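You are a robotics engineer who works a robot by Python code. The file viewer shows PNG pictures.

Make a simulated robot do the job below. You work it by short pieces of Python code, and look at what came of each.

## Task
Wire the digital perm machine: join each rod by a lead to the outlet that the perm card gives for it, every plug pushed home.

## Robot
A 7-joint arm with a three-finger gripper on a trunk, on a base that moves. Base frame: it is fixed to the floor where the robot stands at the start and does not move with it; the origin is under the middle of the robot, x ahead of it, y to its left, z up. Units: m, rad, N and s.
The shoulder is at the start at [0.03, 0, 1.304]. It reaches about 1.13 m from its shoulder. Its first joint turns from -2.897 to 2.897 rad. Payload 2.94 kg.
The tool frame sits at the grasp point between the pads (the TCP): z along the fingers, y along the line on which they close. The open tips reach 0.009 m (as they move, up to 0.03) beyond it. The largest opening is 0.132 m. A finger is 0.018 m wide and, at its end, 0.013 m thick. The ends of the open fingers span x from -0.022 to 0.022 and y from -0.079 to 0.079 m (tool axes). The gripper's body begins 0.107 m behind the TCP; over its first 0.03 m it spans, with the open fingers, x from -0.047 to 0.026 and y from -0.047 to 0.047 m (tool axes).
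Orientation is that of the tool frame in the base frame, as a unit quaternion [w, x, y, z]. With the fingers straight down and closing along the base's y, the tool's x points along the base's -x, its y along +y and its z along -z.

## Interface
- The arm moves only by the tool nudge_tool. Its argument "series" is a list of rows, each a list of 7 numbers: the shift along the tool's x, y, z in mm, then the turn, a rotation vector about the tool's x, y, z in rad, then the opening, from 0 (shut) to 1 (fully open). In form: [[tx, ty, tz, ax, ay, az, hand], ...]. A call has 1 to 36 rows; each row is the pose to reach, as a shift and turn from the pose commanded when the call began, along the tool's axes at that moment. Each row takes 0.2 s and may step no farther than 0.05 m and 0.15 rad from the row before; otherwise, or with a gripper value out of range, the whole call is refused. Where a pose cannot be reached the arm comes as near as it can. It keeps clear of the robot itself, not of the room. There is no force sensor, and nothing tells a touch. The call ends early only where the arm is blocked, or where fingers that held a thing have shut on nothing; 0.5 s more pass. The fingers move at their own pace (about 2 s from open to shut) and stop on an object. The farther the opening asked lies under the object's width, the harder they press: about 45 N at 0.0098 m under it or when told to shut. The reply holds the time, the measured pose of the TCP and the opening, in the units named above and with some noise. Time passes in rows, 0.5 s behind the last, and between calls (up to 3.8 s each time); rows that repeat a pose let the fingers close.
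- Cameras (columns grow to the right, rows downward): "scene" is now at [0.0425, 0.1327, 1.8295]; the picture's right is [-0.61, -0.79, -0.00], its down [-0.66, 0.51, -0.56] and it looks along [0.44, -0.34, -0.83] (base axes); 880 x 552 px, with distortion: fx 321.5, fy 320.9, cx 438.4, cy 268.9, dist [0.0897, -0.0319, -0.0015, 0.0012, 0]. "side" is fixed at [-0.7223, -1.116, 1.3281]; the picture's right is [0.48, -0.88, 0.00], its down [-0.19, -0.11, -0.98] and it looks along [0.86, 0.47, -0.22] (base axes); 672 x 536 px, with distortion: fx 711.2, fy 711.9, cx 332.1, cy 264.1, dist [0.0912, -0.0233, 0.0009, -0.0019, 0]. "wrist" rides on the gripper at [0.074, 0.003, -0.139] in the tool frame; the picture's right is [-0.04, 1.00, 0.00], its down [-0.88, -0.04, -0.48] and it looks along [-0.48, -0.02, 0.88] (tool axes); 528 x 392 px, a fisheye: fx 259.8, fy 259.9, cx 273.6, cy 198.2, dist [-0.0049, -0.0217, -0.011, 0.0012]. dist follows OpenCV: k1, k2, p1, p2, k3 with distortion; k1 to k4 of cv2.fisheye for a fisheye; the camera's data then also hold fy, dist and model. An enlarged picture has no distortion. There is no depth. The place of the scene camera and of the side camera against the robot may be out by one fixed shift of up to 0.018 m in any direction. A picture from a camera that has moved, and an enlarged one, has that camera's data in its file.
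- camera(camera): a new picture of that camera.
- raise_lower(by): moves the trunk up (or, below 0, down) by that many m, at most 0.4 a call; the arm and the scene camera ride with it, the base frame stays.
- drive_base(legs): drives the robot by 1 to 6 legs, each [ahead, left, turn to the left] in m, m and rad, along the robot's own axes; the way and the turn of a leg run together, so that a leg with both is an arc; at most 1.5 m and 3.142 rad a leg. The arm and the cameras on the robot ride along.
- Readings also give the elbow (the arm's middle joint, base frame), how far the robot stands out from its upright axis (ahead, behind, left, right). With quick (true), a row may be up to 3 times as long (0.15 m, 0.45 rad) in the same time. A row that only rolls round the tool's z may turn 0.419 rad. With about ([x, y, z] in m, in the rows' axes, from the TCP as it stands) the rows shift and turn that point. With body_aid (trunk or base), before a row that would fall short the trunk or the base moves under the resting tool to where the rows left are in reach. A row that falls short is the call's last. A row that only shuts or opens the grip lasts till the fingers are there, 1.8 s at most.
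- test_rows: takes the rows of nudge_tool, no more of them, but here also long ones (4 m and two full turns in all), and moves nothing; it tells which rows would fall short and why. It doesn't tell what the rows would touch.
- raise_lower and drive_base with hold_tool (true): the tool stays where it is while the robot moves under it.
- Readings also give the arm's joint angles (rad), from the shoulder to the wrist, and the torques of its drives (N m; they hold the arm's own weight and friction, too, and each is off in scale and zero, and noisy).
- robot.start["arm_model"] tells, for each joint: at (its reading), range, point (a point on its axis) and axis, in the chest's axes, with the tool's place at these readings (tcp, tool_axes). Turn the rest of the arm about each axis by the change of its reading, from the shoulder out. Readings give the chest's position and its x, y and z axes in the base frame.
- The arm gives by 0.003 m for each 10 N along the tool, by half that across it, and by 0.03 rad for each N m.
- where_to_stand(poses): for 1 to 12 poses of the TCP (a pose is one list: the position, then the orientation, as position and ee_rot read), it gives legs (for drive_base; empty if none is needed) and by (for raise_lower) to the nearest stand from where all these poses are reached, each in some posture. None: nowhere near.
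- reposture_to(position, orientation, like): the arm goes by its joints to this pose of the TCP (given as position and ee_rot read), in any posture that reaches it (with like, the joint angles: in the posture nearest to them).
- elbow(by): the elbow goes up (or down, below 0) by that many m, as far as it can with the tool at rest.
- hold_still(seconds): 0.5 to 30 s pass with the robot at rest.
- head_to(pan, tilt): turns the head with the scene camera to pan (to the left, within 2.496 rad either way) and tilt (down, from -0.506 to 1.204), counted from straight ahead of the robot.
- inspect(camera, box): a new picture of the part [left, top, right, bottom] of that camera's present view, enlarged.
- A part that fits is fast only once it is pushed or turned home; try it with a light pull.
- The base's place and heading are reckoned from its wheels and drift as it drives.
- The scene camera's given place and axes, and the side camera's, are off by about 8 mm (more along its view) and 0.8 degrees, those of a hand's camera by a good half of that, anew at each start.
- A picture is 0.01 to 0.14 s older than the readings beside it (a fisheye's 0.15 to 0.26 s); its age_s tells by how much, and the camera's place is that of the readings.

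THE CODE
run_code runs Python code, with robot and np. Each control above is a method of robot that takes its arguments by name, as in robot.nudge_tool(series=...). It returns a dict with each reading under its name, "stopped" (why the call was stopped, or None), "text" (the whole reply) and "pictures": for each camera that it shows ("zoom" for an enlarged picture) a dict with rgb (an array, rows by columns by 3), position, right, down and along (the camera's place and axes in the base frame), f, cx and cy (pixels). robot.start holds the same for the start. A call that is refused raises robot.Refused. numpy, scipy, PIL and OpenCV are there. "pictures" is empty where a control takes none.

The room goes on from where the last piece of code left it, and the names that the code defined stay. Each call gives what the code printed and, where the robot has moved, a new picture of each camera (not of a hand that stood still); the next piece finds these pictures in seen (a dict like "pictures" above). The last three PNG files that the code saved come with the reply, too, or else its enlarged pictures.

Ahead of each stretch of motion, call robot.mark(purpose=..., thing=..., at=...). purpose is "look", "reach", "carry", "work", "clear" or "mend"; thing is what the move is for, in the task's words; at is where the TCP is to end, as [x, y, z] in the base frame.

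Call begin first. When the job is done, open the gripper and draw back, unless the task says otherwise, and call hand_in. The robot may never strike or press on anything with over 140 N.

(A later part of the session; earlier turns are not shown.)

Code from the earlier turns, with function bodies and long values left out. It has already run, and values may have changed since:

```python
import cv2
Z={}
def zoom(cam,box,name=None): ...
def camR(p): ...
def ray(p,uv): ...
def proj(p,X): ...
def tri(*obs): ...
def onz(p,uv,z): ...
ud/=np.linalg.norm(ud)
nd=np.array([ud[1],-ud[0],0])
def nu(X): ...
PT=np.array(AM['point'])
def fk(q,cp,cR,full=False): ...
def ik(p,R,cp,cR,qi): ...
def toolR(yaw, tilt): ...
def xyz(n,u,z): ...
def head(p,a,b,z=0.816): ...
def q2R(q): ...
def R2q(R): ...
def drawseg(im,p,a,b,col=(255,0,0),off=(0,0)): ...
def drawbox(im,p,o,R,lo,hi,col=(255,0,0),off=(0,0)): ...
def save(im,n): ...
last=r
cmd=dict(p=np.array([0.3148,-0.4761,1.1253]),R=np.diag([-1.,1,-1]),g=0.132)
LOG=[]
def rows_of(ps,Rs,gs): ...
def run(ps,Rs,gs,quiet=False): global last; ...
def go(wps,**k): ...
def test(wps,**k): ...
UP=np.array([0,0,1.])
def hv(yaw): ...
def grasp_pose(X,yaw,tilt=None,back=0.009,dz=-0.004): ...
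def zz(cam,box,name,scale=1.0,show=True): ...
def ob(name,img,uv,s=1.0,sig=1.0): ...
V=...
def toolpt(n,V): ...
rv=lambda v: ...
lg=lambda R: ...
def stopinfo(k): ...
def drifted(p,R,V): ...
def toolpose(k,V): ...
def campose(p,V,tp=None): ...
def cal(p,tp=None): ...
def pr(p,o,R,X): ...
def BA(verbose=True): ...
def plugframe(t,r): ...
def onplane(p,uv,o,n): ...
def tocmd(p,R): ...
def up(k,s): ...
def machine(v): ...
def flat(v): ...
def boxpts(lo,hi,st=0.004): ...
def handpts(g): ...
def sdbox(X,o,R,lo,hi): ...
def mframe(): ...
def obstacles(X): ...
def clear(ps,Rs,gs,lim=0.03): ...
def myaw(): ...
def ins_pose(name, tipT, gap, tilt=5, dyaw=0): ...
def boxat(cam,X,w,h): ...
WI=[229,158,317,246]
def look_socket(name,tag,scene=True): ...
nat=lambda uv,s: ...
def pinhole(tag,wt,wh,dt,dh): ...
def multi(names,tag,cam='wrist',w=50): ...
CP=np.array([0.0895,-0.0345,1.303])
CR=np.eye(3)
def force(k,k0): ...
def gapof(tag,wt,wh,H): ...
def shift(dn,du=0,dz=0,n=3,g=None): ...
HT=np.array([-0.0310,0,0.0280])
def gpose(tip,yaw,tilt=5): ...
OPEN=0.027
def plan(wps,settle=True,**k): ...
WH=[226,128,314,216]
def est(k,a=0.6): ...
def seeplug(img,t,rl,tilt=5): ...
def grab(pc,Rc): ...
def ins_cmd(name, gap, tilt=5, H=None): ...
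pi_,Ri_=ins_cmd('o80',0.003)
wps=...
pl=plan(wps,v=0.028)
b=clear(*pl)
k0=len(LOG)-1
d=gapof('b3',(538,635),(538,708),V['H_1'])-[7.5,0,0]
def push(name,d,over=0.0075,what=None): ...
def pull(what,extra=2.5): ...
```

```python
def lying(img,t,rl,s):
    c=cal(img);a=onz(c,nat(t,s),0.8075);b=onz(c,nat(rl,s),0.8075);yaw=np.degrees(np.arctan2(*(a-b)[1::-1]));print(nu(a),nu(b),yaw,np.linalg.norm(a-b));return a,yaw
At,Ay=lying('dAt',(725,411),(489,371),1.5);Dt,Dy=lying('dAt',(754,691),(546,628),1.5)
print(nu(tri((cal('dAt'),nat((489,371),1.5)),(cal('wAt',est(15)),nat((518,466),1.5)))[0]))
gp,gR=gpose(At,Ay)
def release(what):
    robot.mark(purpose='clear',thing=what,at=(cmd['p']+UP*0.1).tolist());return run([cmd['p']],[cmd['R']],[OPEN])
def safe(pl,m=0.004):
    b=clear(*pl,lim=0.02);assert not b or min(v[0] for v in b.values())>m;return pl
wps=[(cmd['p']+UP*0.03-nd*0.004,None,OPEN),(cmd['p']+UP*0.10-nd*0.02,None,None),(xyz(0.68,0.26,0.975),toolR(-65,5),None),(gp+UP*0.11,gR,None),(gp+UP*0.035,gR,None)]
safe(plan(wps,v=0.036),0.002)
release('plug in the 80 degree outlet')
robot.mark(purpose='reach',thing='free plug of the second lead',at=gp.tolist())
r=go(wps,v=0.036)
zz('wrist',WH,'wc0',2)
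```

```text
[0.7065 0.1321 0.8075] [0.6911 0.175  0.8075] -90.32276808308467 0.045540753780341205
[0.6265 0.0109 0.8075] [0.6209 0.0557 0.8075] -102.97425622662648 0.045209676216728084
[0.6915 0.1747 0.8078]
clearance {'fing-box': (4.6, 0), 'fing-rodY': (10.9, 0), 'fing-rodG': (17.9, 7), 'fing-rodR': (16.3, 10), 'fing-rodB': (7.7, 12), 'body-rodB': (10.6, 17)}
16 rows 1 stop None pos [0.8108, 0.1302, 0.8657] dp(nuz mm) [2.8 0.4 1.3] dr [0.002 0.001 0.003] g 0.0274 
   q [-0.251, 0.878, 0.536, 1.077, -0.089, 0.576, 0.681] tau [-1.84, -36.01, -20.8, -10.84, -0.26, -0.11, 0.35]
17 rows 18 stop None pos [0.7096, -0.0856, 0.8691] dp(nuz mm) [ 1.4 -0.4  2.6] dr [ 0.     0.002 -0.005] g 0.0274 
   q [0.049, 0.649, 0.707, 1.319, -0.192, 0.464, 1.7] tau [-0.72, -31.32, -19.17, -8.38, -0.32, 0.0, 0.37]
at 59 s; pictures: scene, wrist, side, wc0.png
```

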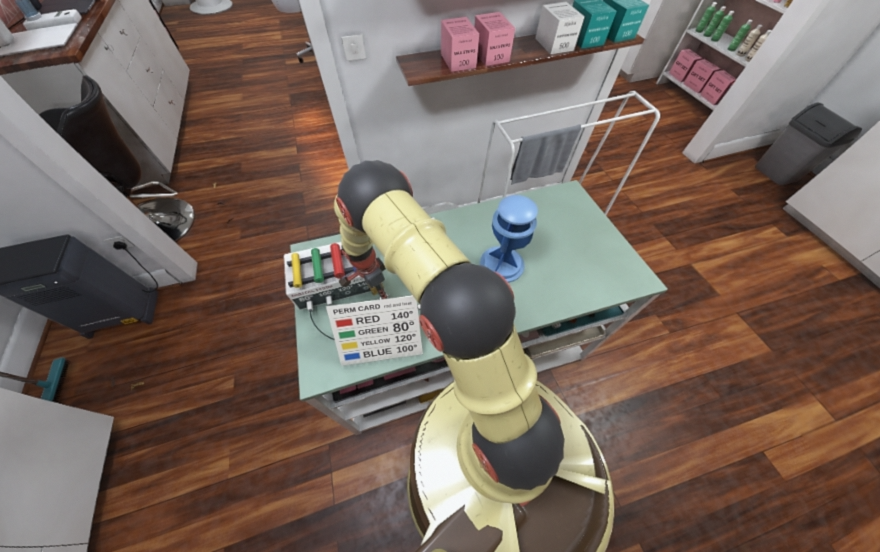

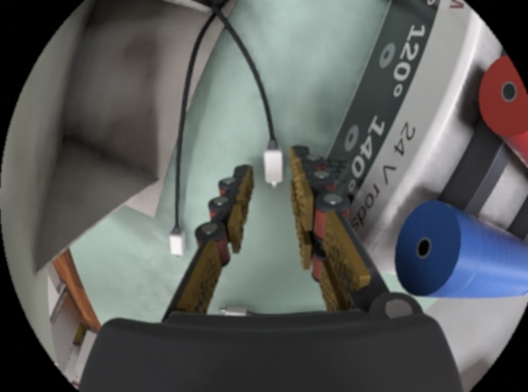

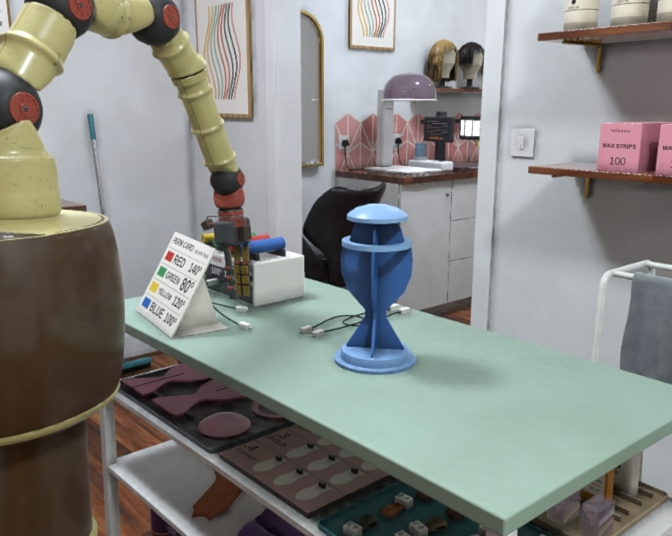

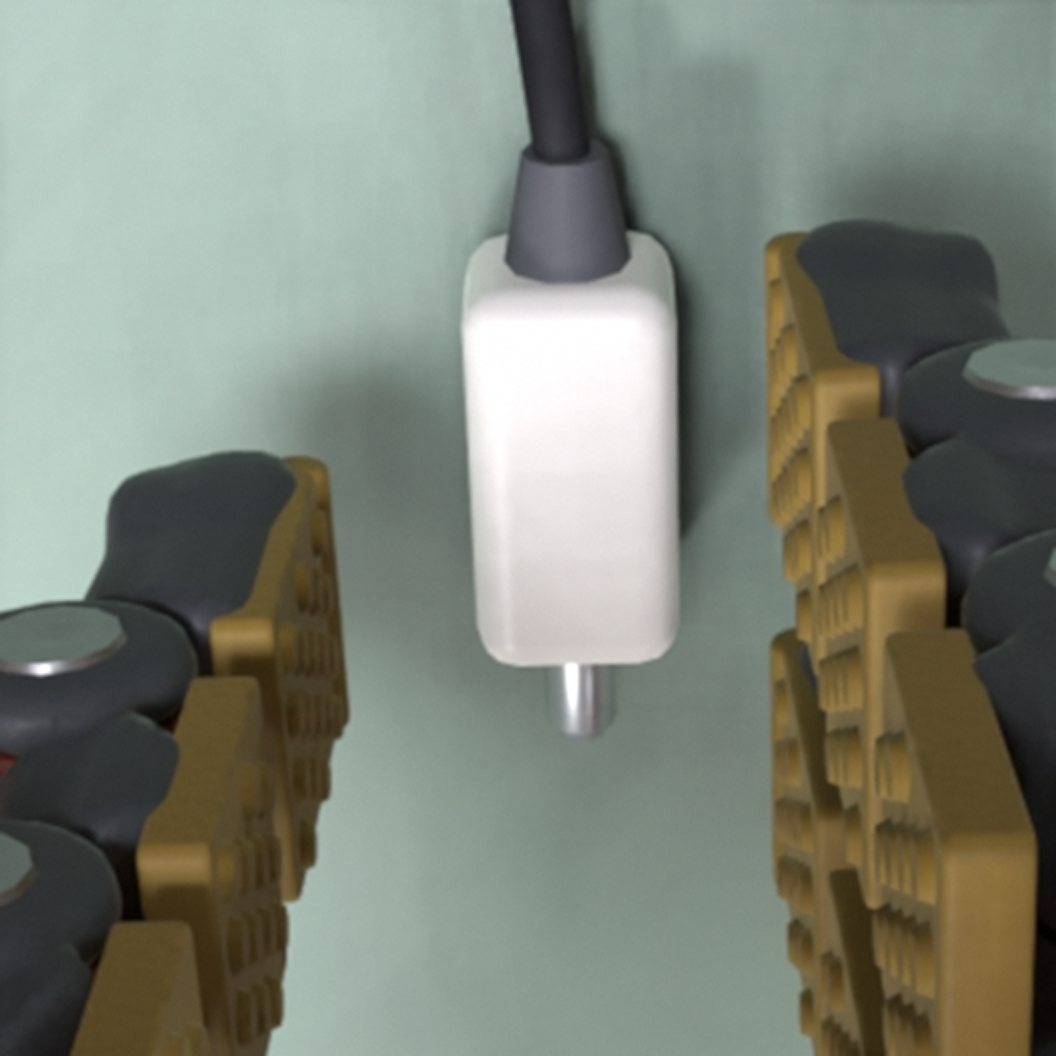

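```python
for tl in(5,2,0,-2):
    pc,Rc=seeplug('wc0',(582,708),(563,150),tl);clear([pc],[Rc],[OPEN],0.02)
multi(['B','R'],'md');multi(['o120','o140'],'me')
```

```text
tip [0.7071 0.1346 0.8075] yaw -91.24 len 0.0449 move (tool mm) [ 2.8  1.1 35.8] [0.1 0.  0.8]
clearance {'body-rodB': (3.0, 0), 'fing-box': (4.9, 0), 'fing-rodB': (15.2, 0)}
tip [0.7071 0.1346 0.8075] yaw -91.24 len 0.0449 move (tool mm) [ 1.3  1.1 35.8] [0.1 3.  0.8]
clearance {'body-rodB': (2.9, 0), 'fing-box': (4.9, 0), 'fing-rodB': (15.2, 0)}
tip [0.7071 0.1346 0.8075] yaw -91.24 len 0.0449 move (tool mm) [ 0.4  1.1 35.7] [0.  5.  0.8]
clearance {'body-rodB': (3.2, 0), 'fing-box': (4.9, 0), 'fing-rodB': (15.2, 0)}
tip [0.7071 0.1346 0.8075] yaw -91.24 len 0.0449 move (tool mm) [-0.4  1.1 35.8] [0.  7.  0.8]
clearance {'body-box': (19.9, 0), 'body-rodB': (3.3, 0), 'fing-box': (4.9, 0), 'fing-rodB': (15.2, 0)}
Traceback (most recent call last):
  File "code43", line 4, in <module>
    multi(['B','R'],'md');multi(['o120','o140'],'me')
    ~~~~~^^^^^^^^^^^^^^^^
  File "code26", line 14, in multi
    p=zz(cam,boxat(cam,V[n],w,w),tag+n,show=False);ims.append(p['rgb'])
  File "code12", line 3, in zz
    p=zoom(cam,box,name);p['k']=len(LOG)-1;p['cam']=cam
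  File "code2", line 4, in zoom
    r=robot.inspect(camera=cam,box=box)
Refused: 536 is not a number from 0 to 528
at 59 s; pictures: 115_zoom.png
```

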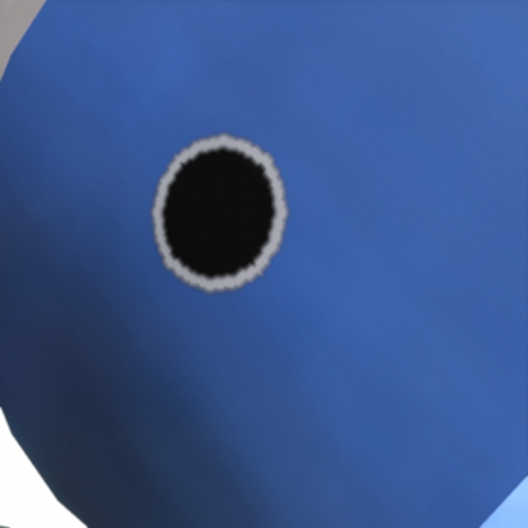

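```python
c=cal('mdB',est(17));o,dd=ray(c,(220,213));X=o+dd*((V['B']-o)@dd);eB=(X-V['B'])@mframe()*1000;print('B seen - model',eB)
cw=cal(dict(seen['wrist'],cam='wrist',k=17),est(17));print(proj(cw,[V['R'],V['o120'],V['o140']]))
o,dd=ray(cw,(508.5,91));X=o+dd*((V['R']-o)@dd);print('R seen - model',(X-V['R'])@mframe()*1000)
pc,Rc=seeplug('wc0',(582,708),(563,150))
pc=pc-cmd['R'][:,1]*0.0005
assert eB[0]>-1.5
r=grab(pc,Rc)
zz('wrist',WI,'wc1',2)
```

```text
B seen - model [ 0.2922  0.6426 -0.0976]
[[508.5585  92.7708]
 [386.0809  55.9464]
 [350.6399 138.9549]]
R seen - model [-0.2435  0.546  -0.0669]
tip [0.7071 0.1346 0.8075] yaw -91.24 len 0.0449 move (tool mm) [ 2.8  1.1 35.8] [0.1 0.  0.8]
18 rows 6 stop None pos [0.7101, -0.0822, 0.8329] dp(nuz mm) [1.  0.1 2.3] dr [-0.004  0.     0.002] g 0.015 
   q [0.042, 0.719, 0.719, 1.269, -0.22, 0.433, 1.745] tau [-1.17, -31.03, -19.04, -8.59, -0.18, 0.16, 0.31]
at 62 s; pictures: scene, wrist, side, wc1.png
```

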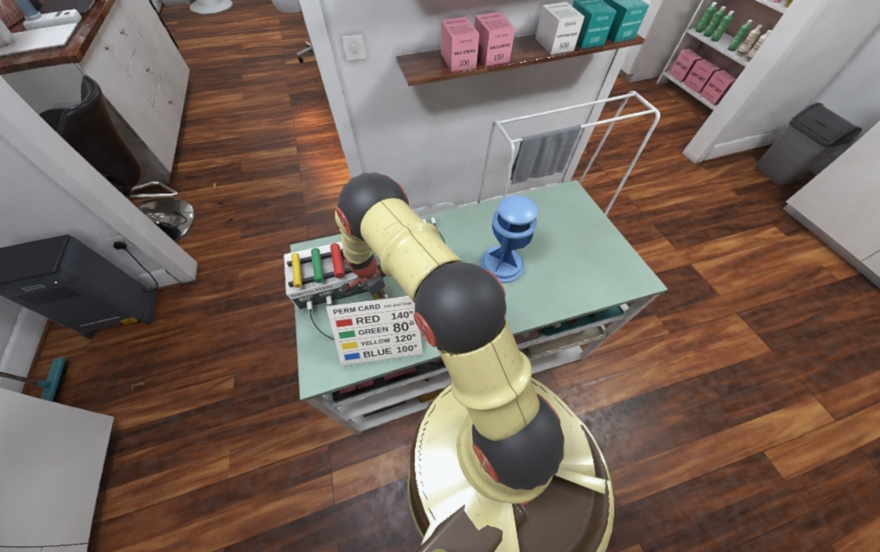

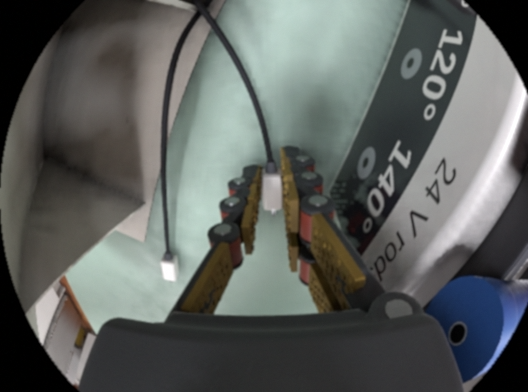

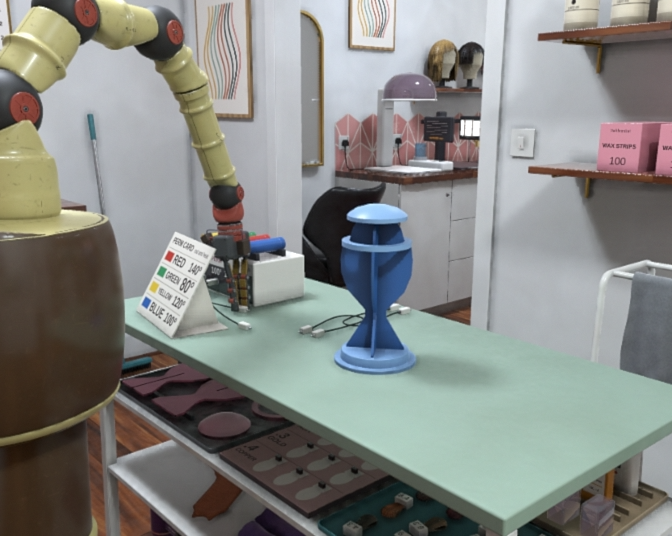

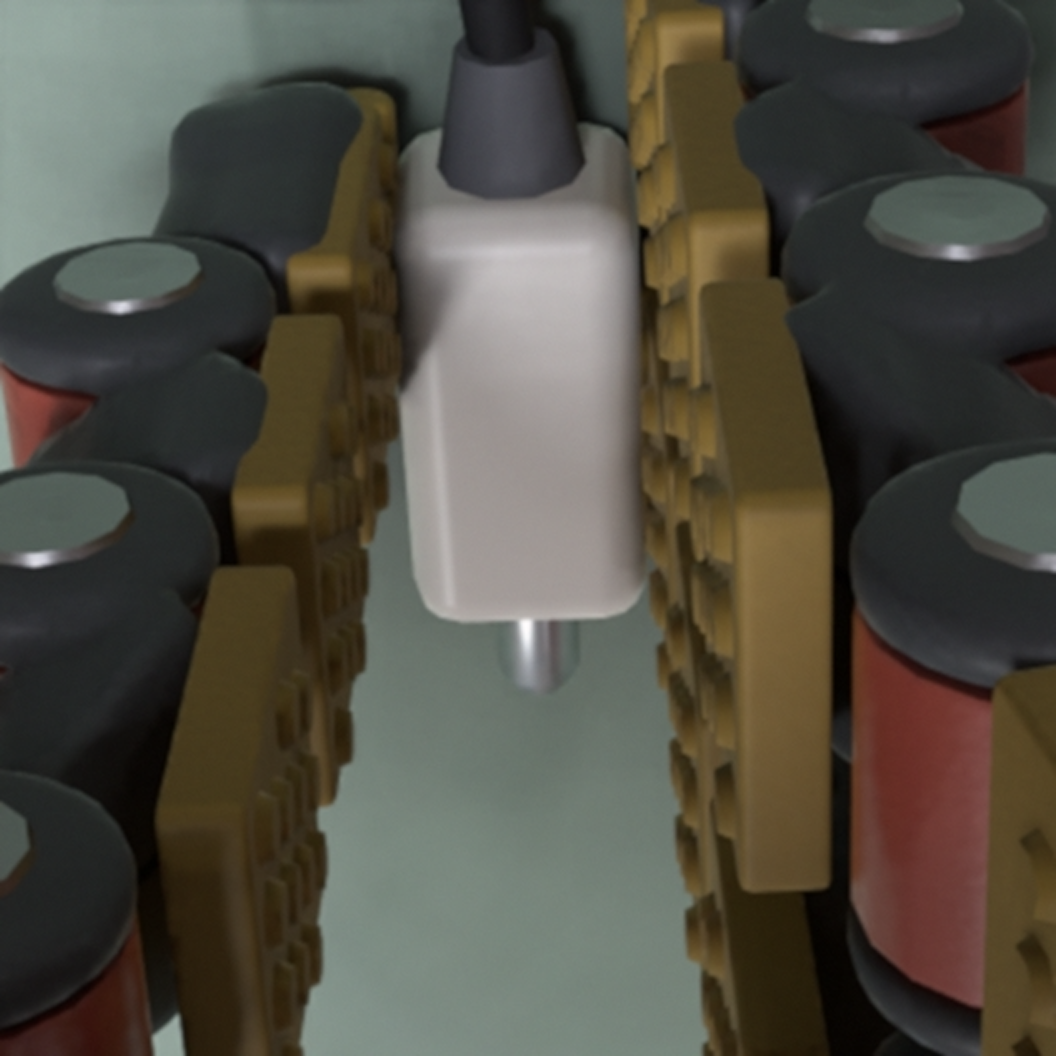

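```python
def held(img,uv):
    c=cal(img,(np.zeros(3),np.eye(3)));H=onplane(c,nat(uv,2),V['H_1'],np.array([0.087,0,0.996]));print('H',H);return H
H=held('wc1',(539,658));HT[0]=-0.0304
pi_,Ri_=ins_cmd('G',0.004,H=H)
robot.mark(purpose='carry',thing='second lead, plug for the green rod',at=pi_.tolist())
wps=[(cmd['p']+UP*0.04-nd*0.008,None,None),(xyz(0.685,0.25,0.96),toolR(-50,5),None),(pi_-nd*0.016-ud*0.004,Ri_,None),(pi_,Ri_,None)]
r=run(*safe(plan(wps,v=0.026,w=0.11,rnd=0.014),0.003));k0=len(LOG)-1
look_socket('G','c2',False)
```

```text
H [-0.0317 -0.      0.0283]
clearance {'body-rodB': (4.3, 0), 'fing-box': (12.3, 0), 'fing-rodB': (17.5, 5), 'fing-rodR': (19.2, 8), 'fing-rodG': (17.5, 16)}
19 rows 17 stop None pos [0.7744, 0.0755, 0.9759] dp(nuz mm) [2.1 0.4 1.7] dr [-0.001  0.002 -0.001] g 0.015 
   q [-0.183, 0.585, 0.569, 1.307, -0.08, 0.6, 0.606] tau [-1.32, -32.13, -20.96, -10.99, -0.26, -0.13, 0.34]
at 65 s; pictures: scene, wrist, side, wc2.png, dc2.png
```

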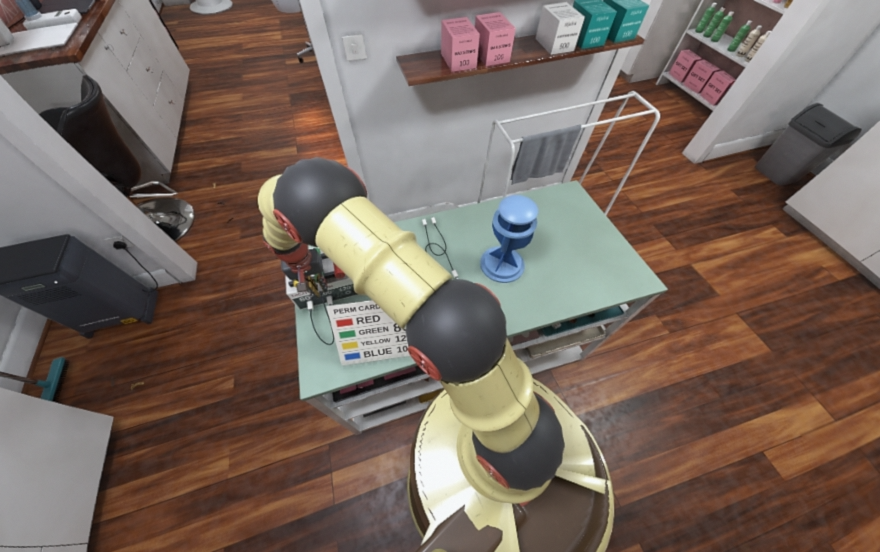

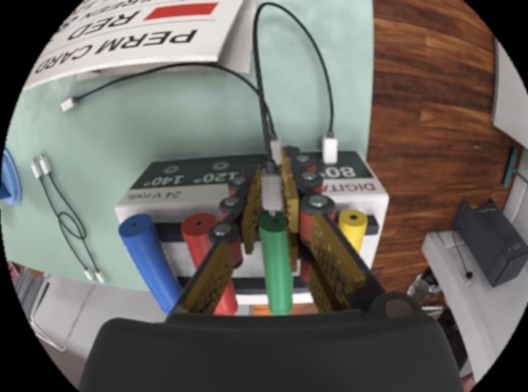

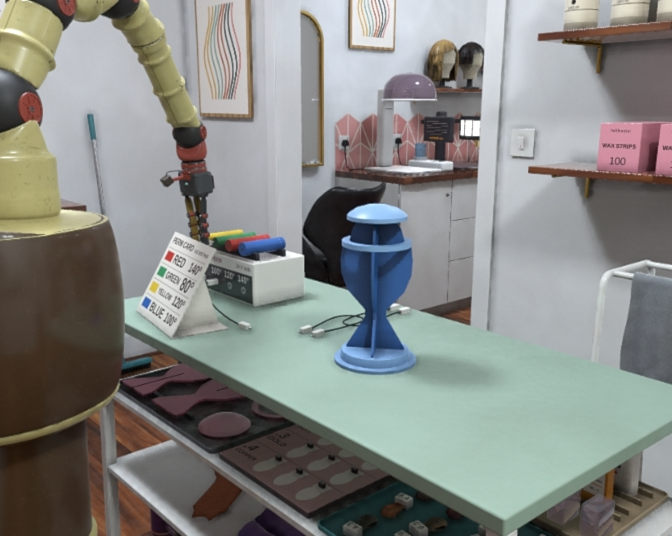

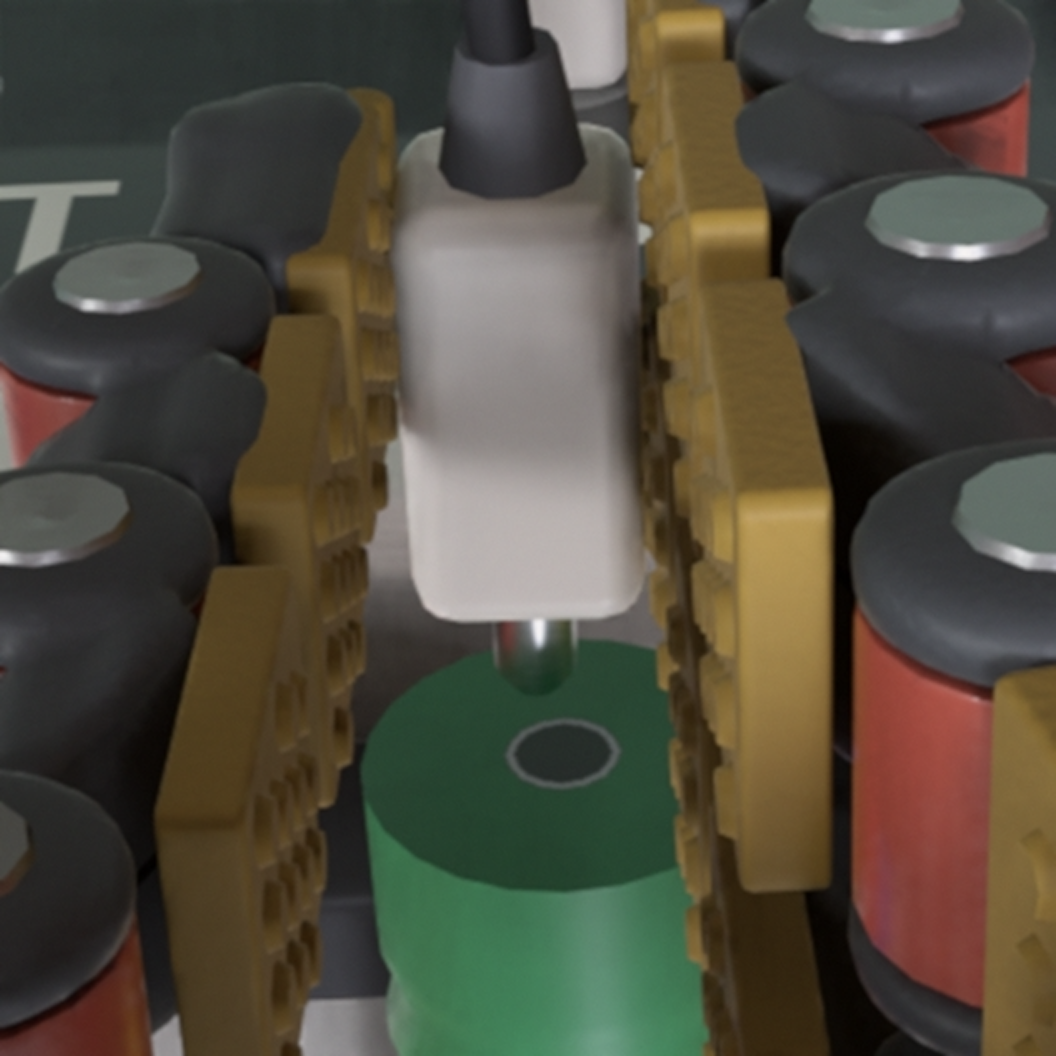

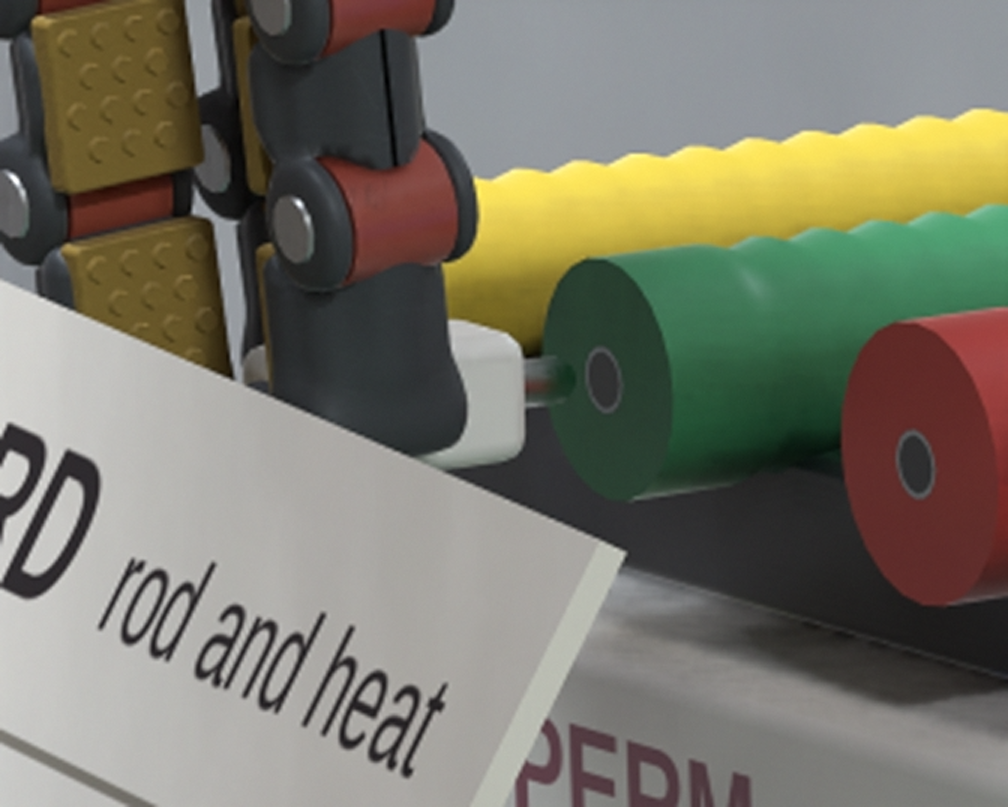

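```python
d=pinhole('c2',(536,657),(564,753),(553,380),(604,380))*1000
assert abs(d[1])<3 and abs(d[2])<3
r=push('G',d,over=0.007,what='plug into the green rod')
look_socket('G','c3',False)
```

```text
hole - pin centre (n,u,z mm) [ 8.7586  1.5321 -0.5842] [0.0006, 0.0006] [0.0, 0.0] tip in tool [-0.0318 -0.0002  0.0286]
20 rows 10 stop None pos [0.7877, 0.0709, 0.9746] dp(nuz mm) [-7.1 -0.6  1. ] dr [-0.     0.02  -0.001] g 0.015 
   q [-0.169, 0.644, 0.539, 1.244, -0.066, 0.654, 0.578] tau [4.4, -35.75, -27.72, -20.2, -1.48, -4.76, 0.24]
force [17.7  2.7 -3.1]
at 68 s; pictures: scene, wrist, side, wc3.png, dc3.png
```

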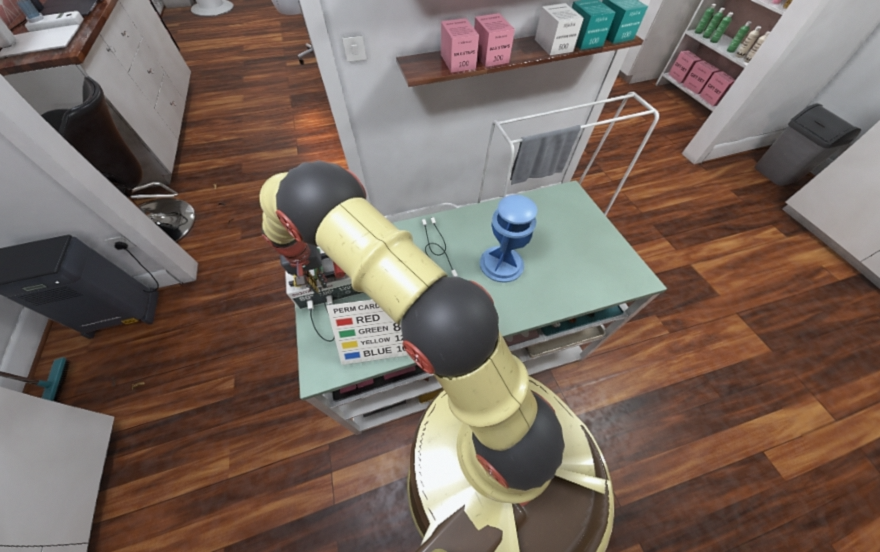

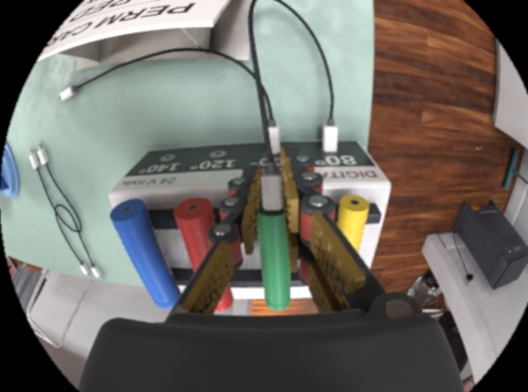

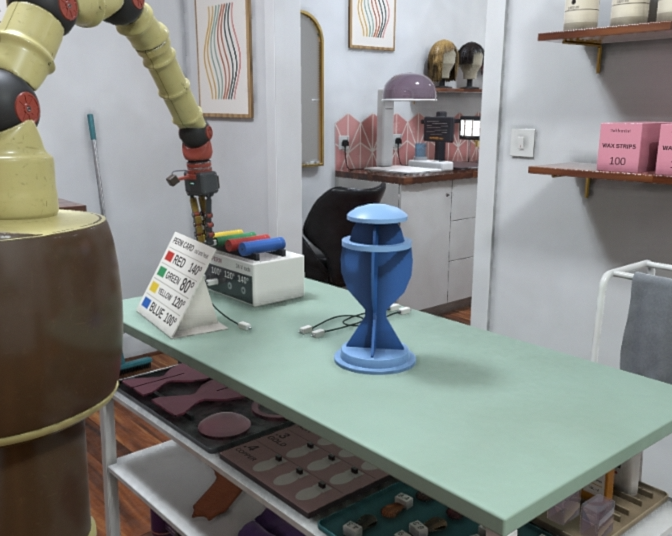

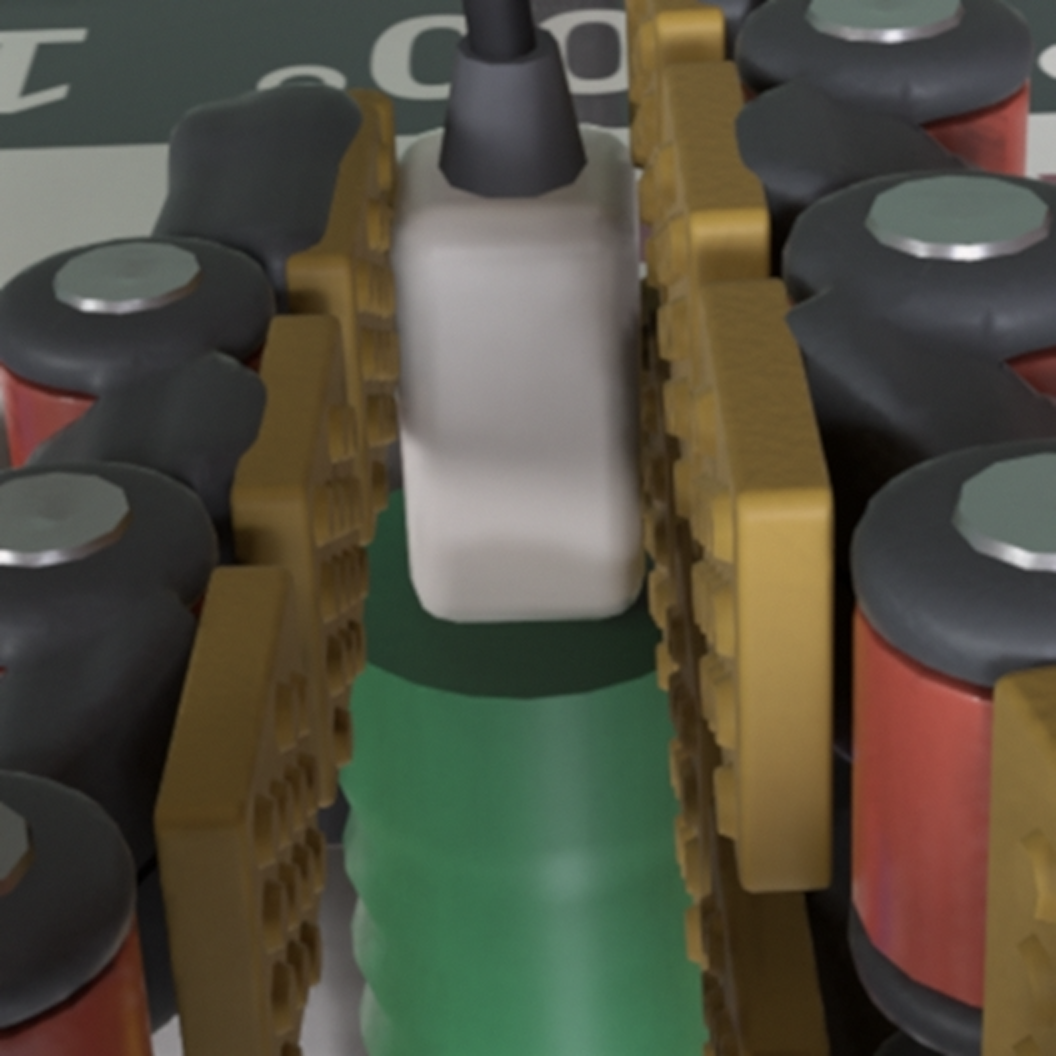

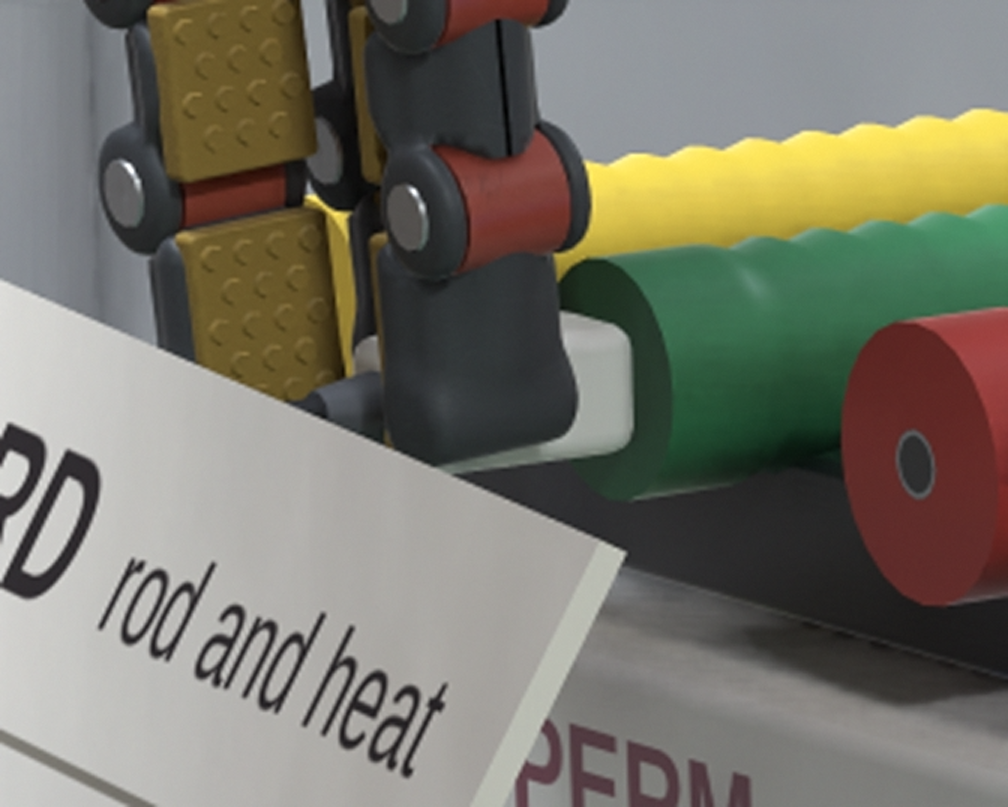

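```python
pull('plug in the green rod',2.0)
zz('wrist',WI,'wc4',1);zz('side',[280,285,420,355],'dBC',1.5);zz('wrist',[15,135,135,290],'wBC',1.5)
```

```text
21 rows 4 stop None pos [0.7882, 0.0713, 0.9736] dp(nuz mm) [ 4.4 -0.2 -0. ] dr [-0.001  0.004 -0.003] g 0.015 
   q [-0.175, 0.616, 0.553, 1.272, -0.079, 0.621, 0.595] tau [-4.03, -33.16, -21.5, -11.29, 0.46, 0.41, 0.23]
over 9.2 held back mm 2.3 force [-4.5  2.6  3.4]
at 69 s; pictures: scene, wrist, side, wc4.png, dBC.png, wBC.png
```

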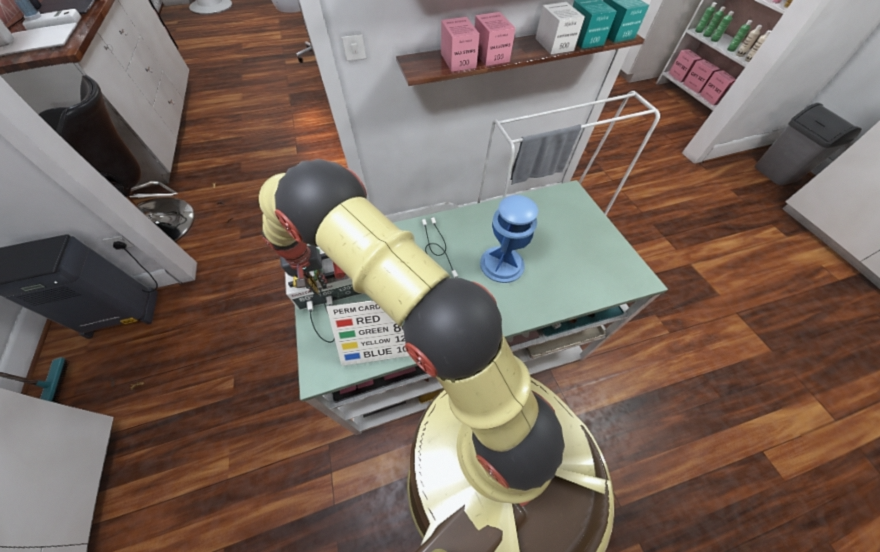

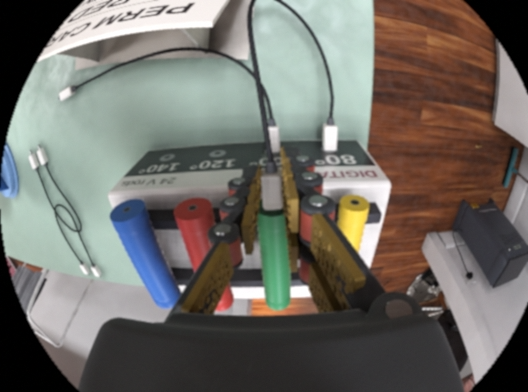

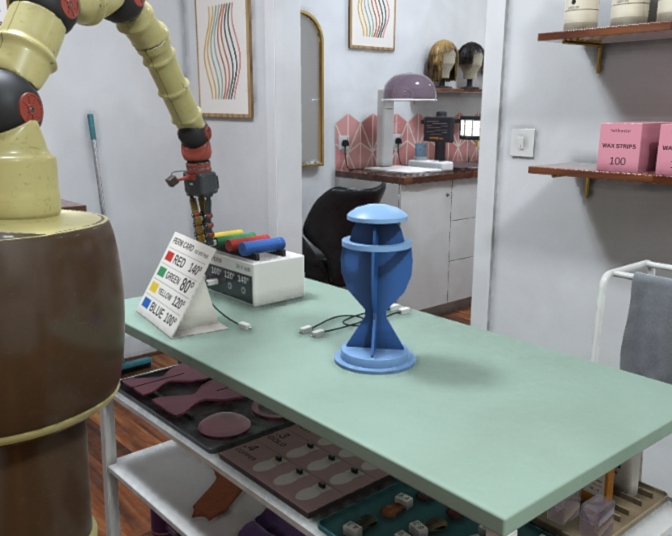

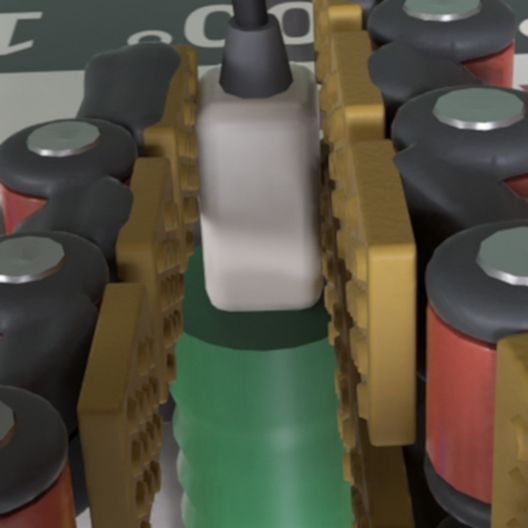

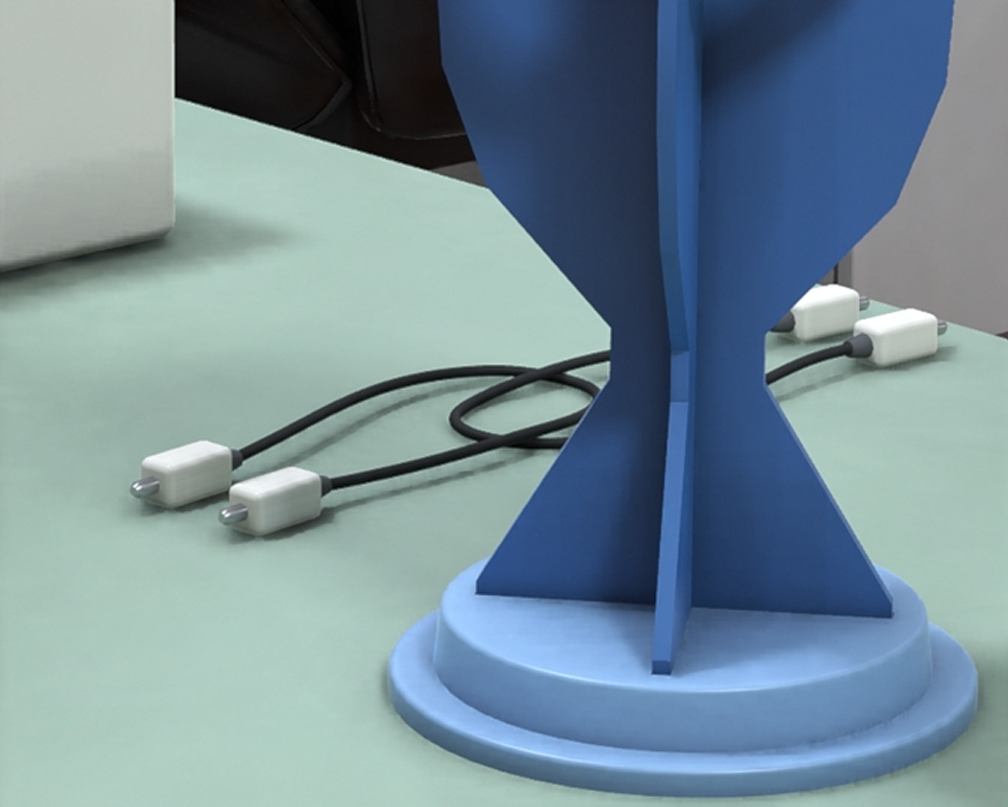

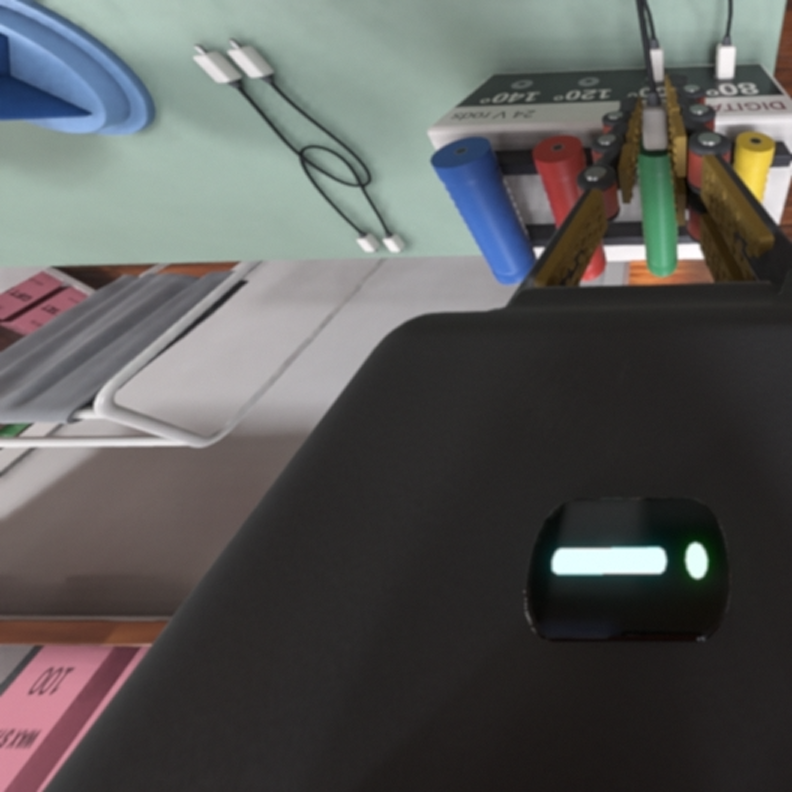

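```python
Ct,Cy=lying('sBC',(296,70),(311.5,122),1)
print(nu(tri((cal('sBC'),(296,70)),(cal('dBC'),nat((862,302),1.5)))[0]))
gp,gR=gpose(Ct,Cy)
wps=[(cmd['p']+UP*0.035-nd*0.004,None,OPEN),(xyz(0.735,0.30,1.06),None,None),(xyz(0.88,0.08,1.04),gR,None),(gp+UP*0.09,gR,None),(gp+UP*0.035,gR,None)]
safe(plan(wps),0.002);test(wps+[(gp,gR,None),(xyz(0.95,-0.09,1.0),None,None),(xyz(0.87,-0.1,1.2),None,None)],v=0.048)
```

```text
[ 1.0264 -0.0897  0.8075] [ 0.9844 -0.0869  0.8075] -23.88776959770776 0.04202951472020457
[ 1.0258 -0.0896  0.8083]
clearance {'fing-rodG': (5.9, 0)}
26 every row is in reach
at 69 s; pictures: scene, wrist, side
```

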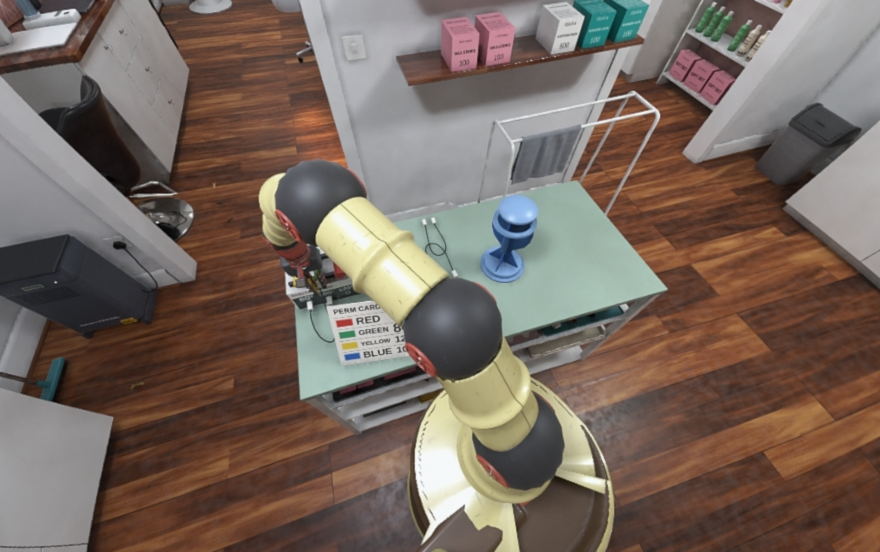

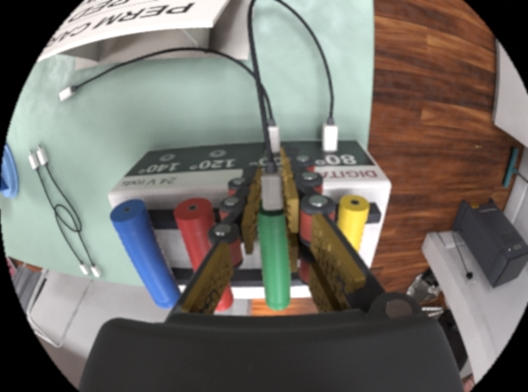

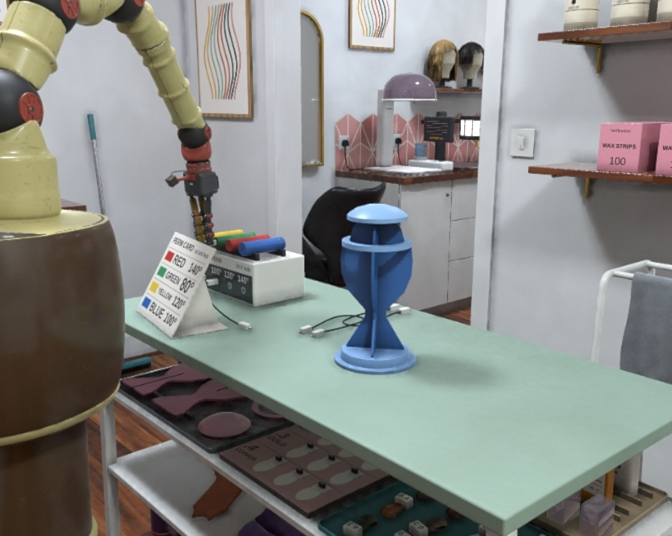

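```python
print(last['chest position'],last['trunk travel left (down, up)'])
for k in(10,13,19): print(nu(fk(np.array(LOG[k]['r']['joint angles']),CP,CR)[0]-LOG[k]['r']['position']),LOG[k]['r']['chest position'],LOG[k]['r']['trunk travel left (down, up)'])
for dz in(0,-0.05,-0.1,-0.15):
    cp=CP+UP*dz;wr=gp+nd*0.0025-gR[:,2]*0.268;print(dz,np.linalg.norm(wr-cp-PT[1]),ik(gp+nd*0.0025,gR,cp,CR,np.array([.47,1.4,.1,.5,0,.9,0])))
c=cal('wbB',est(10));save(cv2.resize(Z['wbB']['rgb'],None,fx=1.5,fy=1.5),'a.png')
Bt,By=lying('sBC',(543,499),(510,434),1)
g2,R2=gpose(Bt,By);print(ik(g2,R2,CP,CR,np.array([.55,.8,.5,1.2,0,.7,2.9])))
```

```text
[0.0986, -0.0308, 1.3035] [-0.368, 0.172]
[-0.0088 -0.0004  0.0065] [0.0987, -0.0352, 1.3029] [-0.368, 0.172]
[-0.0073 -0.0023  0.0066] [0.0973, -0.0299, 1.3025] [-0.368, 0.172]
[-0.0064 -0.0022  0.0067] [0.0975, -0.0305, 1.3037] [-0.368, 0.172]
0 0.8805656053370893 (array([ 0.4628,  1.8115, -0.1837,  0.2844,  0.0063,  1.1186, -0.0494]), np.float64(0.011206868836458453))
-0.05 0.8702482822243688 (array([ 0.4629,  1.7538, -0.1837,  0.2845,  0.0061,  1.1931, -0.049 ]), np.float64(0.0032879019816926644))
-0.1 0.862709893374508 (array([ 0.4629,  1.5641, -0.0632,  0.3733,  0.0061,  1.1806, -0.0492]), np.float64(1.6592930348547338e-07))
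-0.15 0.8580236870495156 (array([ 0.463 ,  1.439 , -0.0203,  0.4468,  0.0061,  1.1892, -0.0492]), np.float64(7.429298555650114e-08))
[ 0.6979 -0.1258  0.8075] [ 0.7419 -0.123   0.8075] 163.5326643349403 0.044092231701245745
(array([ 0.5571,  0.8967,  0.5375,  1.1817, -0.0379,  0.6106,  2.9026]), np.float64(4.726660284356493e-09))
at 69 s; pictures: a.png
```

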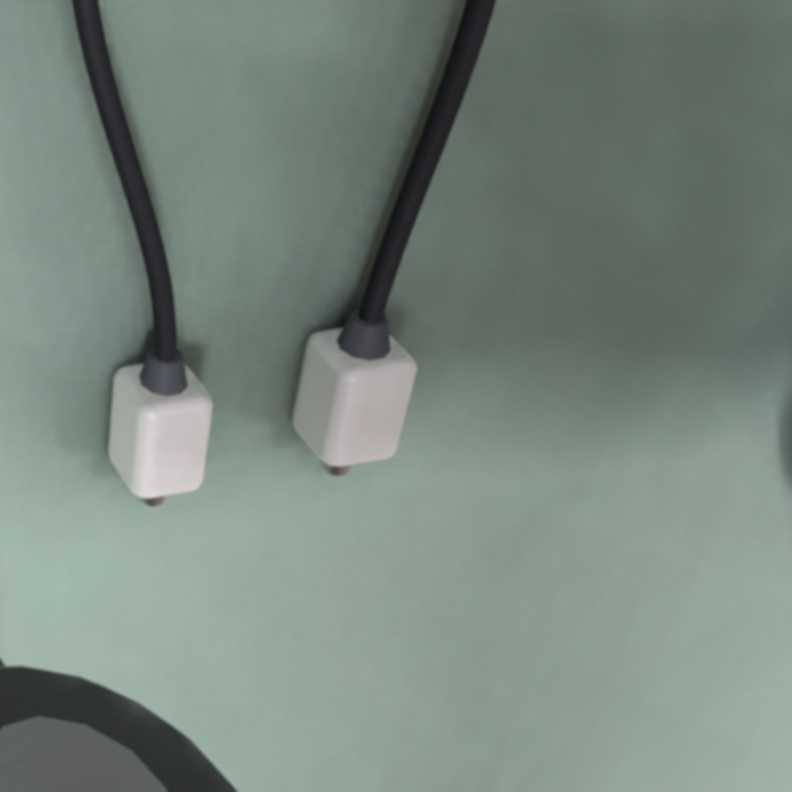

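```python
Ct=Ct+hv(Cy)*0.002;gp,gR=gpose(Ct,Cy);gp=gp-nd*0.002
wps=[(cmd['p']+UP*0.035-nd*0.004,None,OPEN),(xyz(0.735,0.30,1.06),None,None),(xyz(0.86,0.10,1.045),gR,None),(gp+UP*0.16,gR,None)]
safe(plan(wps),0.002)
release('plug in the green rod')
robot.mark(purpose='reach',thing='plug of the third lead',at=gp.tolist())
r=go(wps);print(r['trunk travel left (down, up)'])
r=robot.raise_lower(by=-0.12);last=r
cmd['p']=cmd['p']-UP*0.12
LOG.append(dict(p=cmd['p'].copy(),R=cmd['R'].copy(),r={k:v for k,v in r.items() if k!='pictures'},dp=np.array(r['position'])-cmd['p'],dr=lg(q2R(r['ee_rot'])@cmd['R'].T)))
print(r['text'],nu(LOG[-1]['dp'])*1000,LOG[-1]['dr'])
```

```text
clearance {'fing-rodG': (5.9, 0)}
22 rows 1 stop None pos [0.7865, 0.072, 0.9762] dp(nuz mm) [ 2.6 -0.1  2.6] dr [-0.003  0.006 -0.003] g 0.0273 
   q [-0.176, 0.613, 0.555, 1.276, -0.08, 0.62, 0.6] tau [-1.26, -32.53, -21.25, -11.44, -0.28, -0.16, 0.26]
23 rows 18 stop None pos [0.9036, -0.4239, 0.9927] dp(nuz mm) [ 1.2 -0.5  1.2] dr [-0.002  0.     0.001] g 0.0273 
   q [0.463, 1.265, 0.124, 0.532, 0.003, 1.121, -0.051] tau [-0.84, -42.35, -25.0, -14.92, 0.02, -0.04, 0.21]
[-0.368, 0.172]
time_s: 76.9
position: [0.9041, -0.4233, 0.8731]
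ee_rot: [0.044, 0.206, 0.978, -0.009]
gripper_width: 0.0273
joint angles: [0.463, 1.272, 0.138, 0.508, 0.005, 1.126, -0.051]
joint torques: [-0.96, -42.47, -25.14, -15.25, -0.04, -0.1, 0.3]
elbow: [0.5119, -0.2295, 1.2491]
trunk travel left (down, up): [-0.248, 0.292]
robot x, y, heading: [0.0905, -0.0331, -0.001]
stands out: [0.854, 0.291, 0.27, 0.437]
chest position: [0.0975, -0.0366, 1.1875]
chest axes: [[1.0, -0.0018, -0.0068], [0.0019, 1.0, 0.0022], [0.0068, -0.0022, 1.0]]
head pan, tilt: [-0.658, 0.974] [1.4488 0.1903 1.5561] [ 0.0001 -0.      0.0006]
at 77 s; pictures: scene, wrist, side
```

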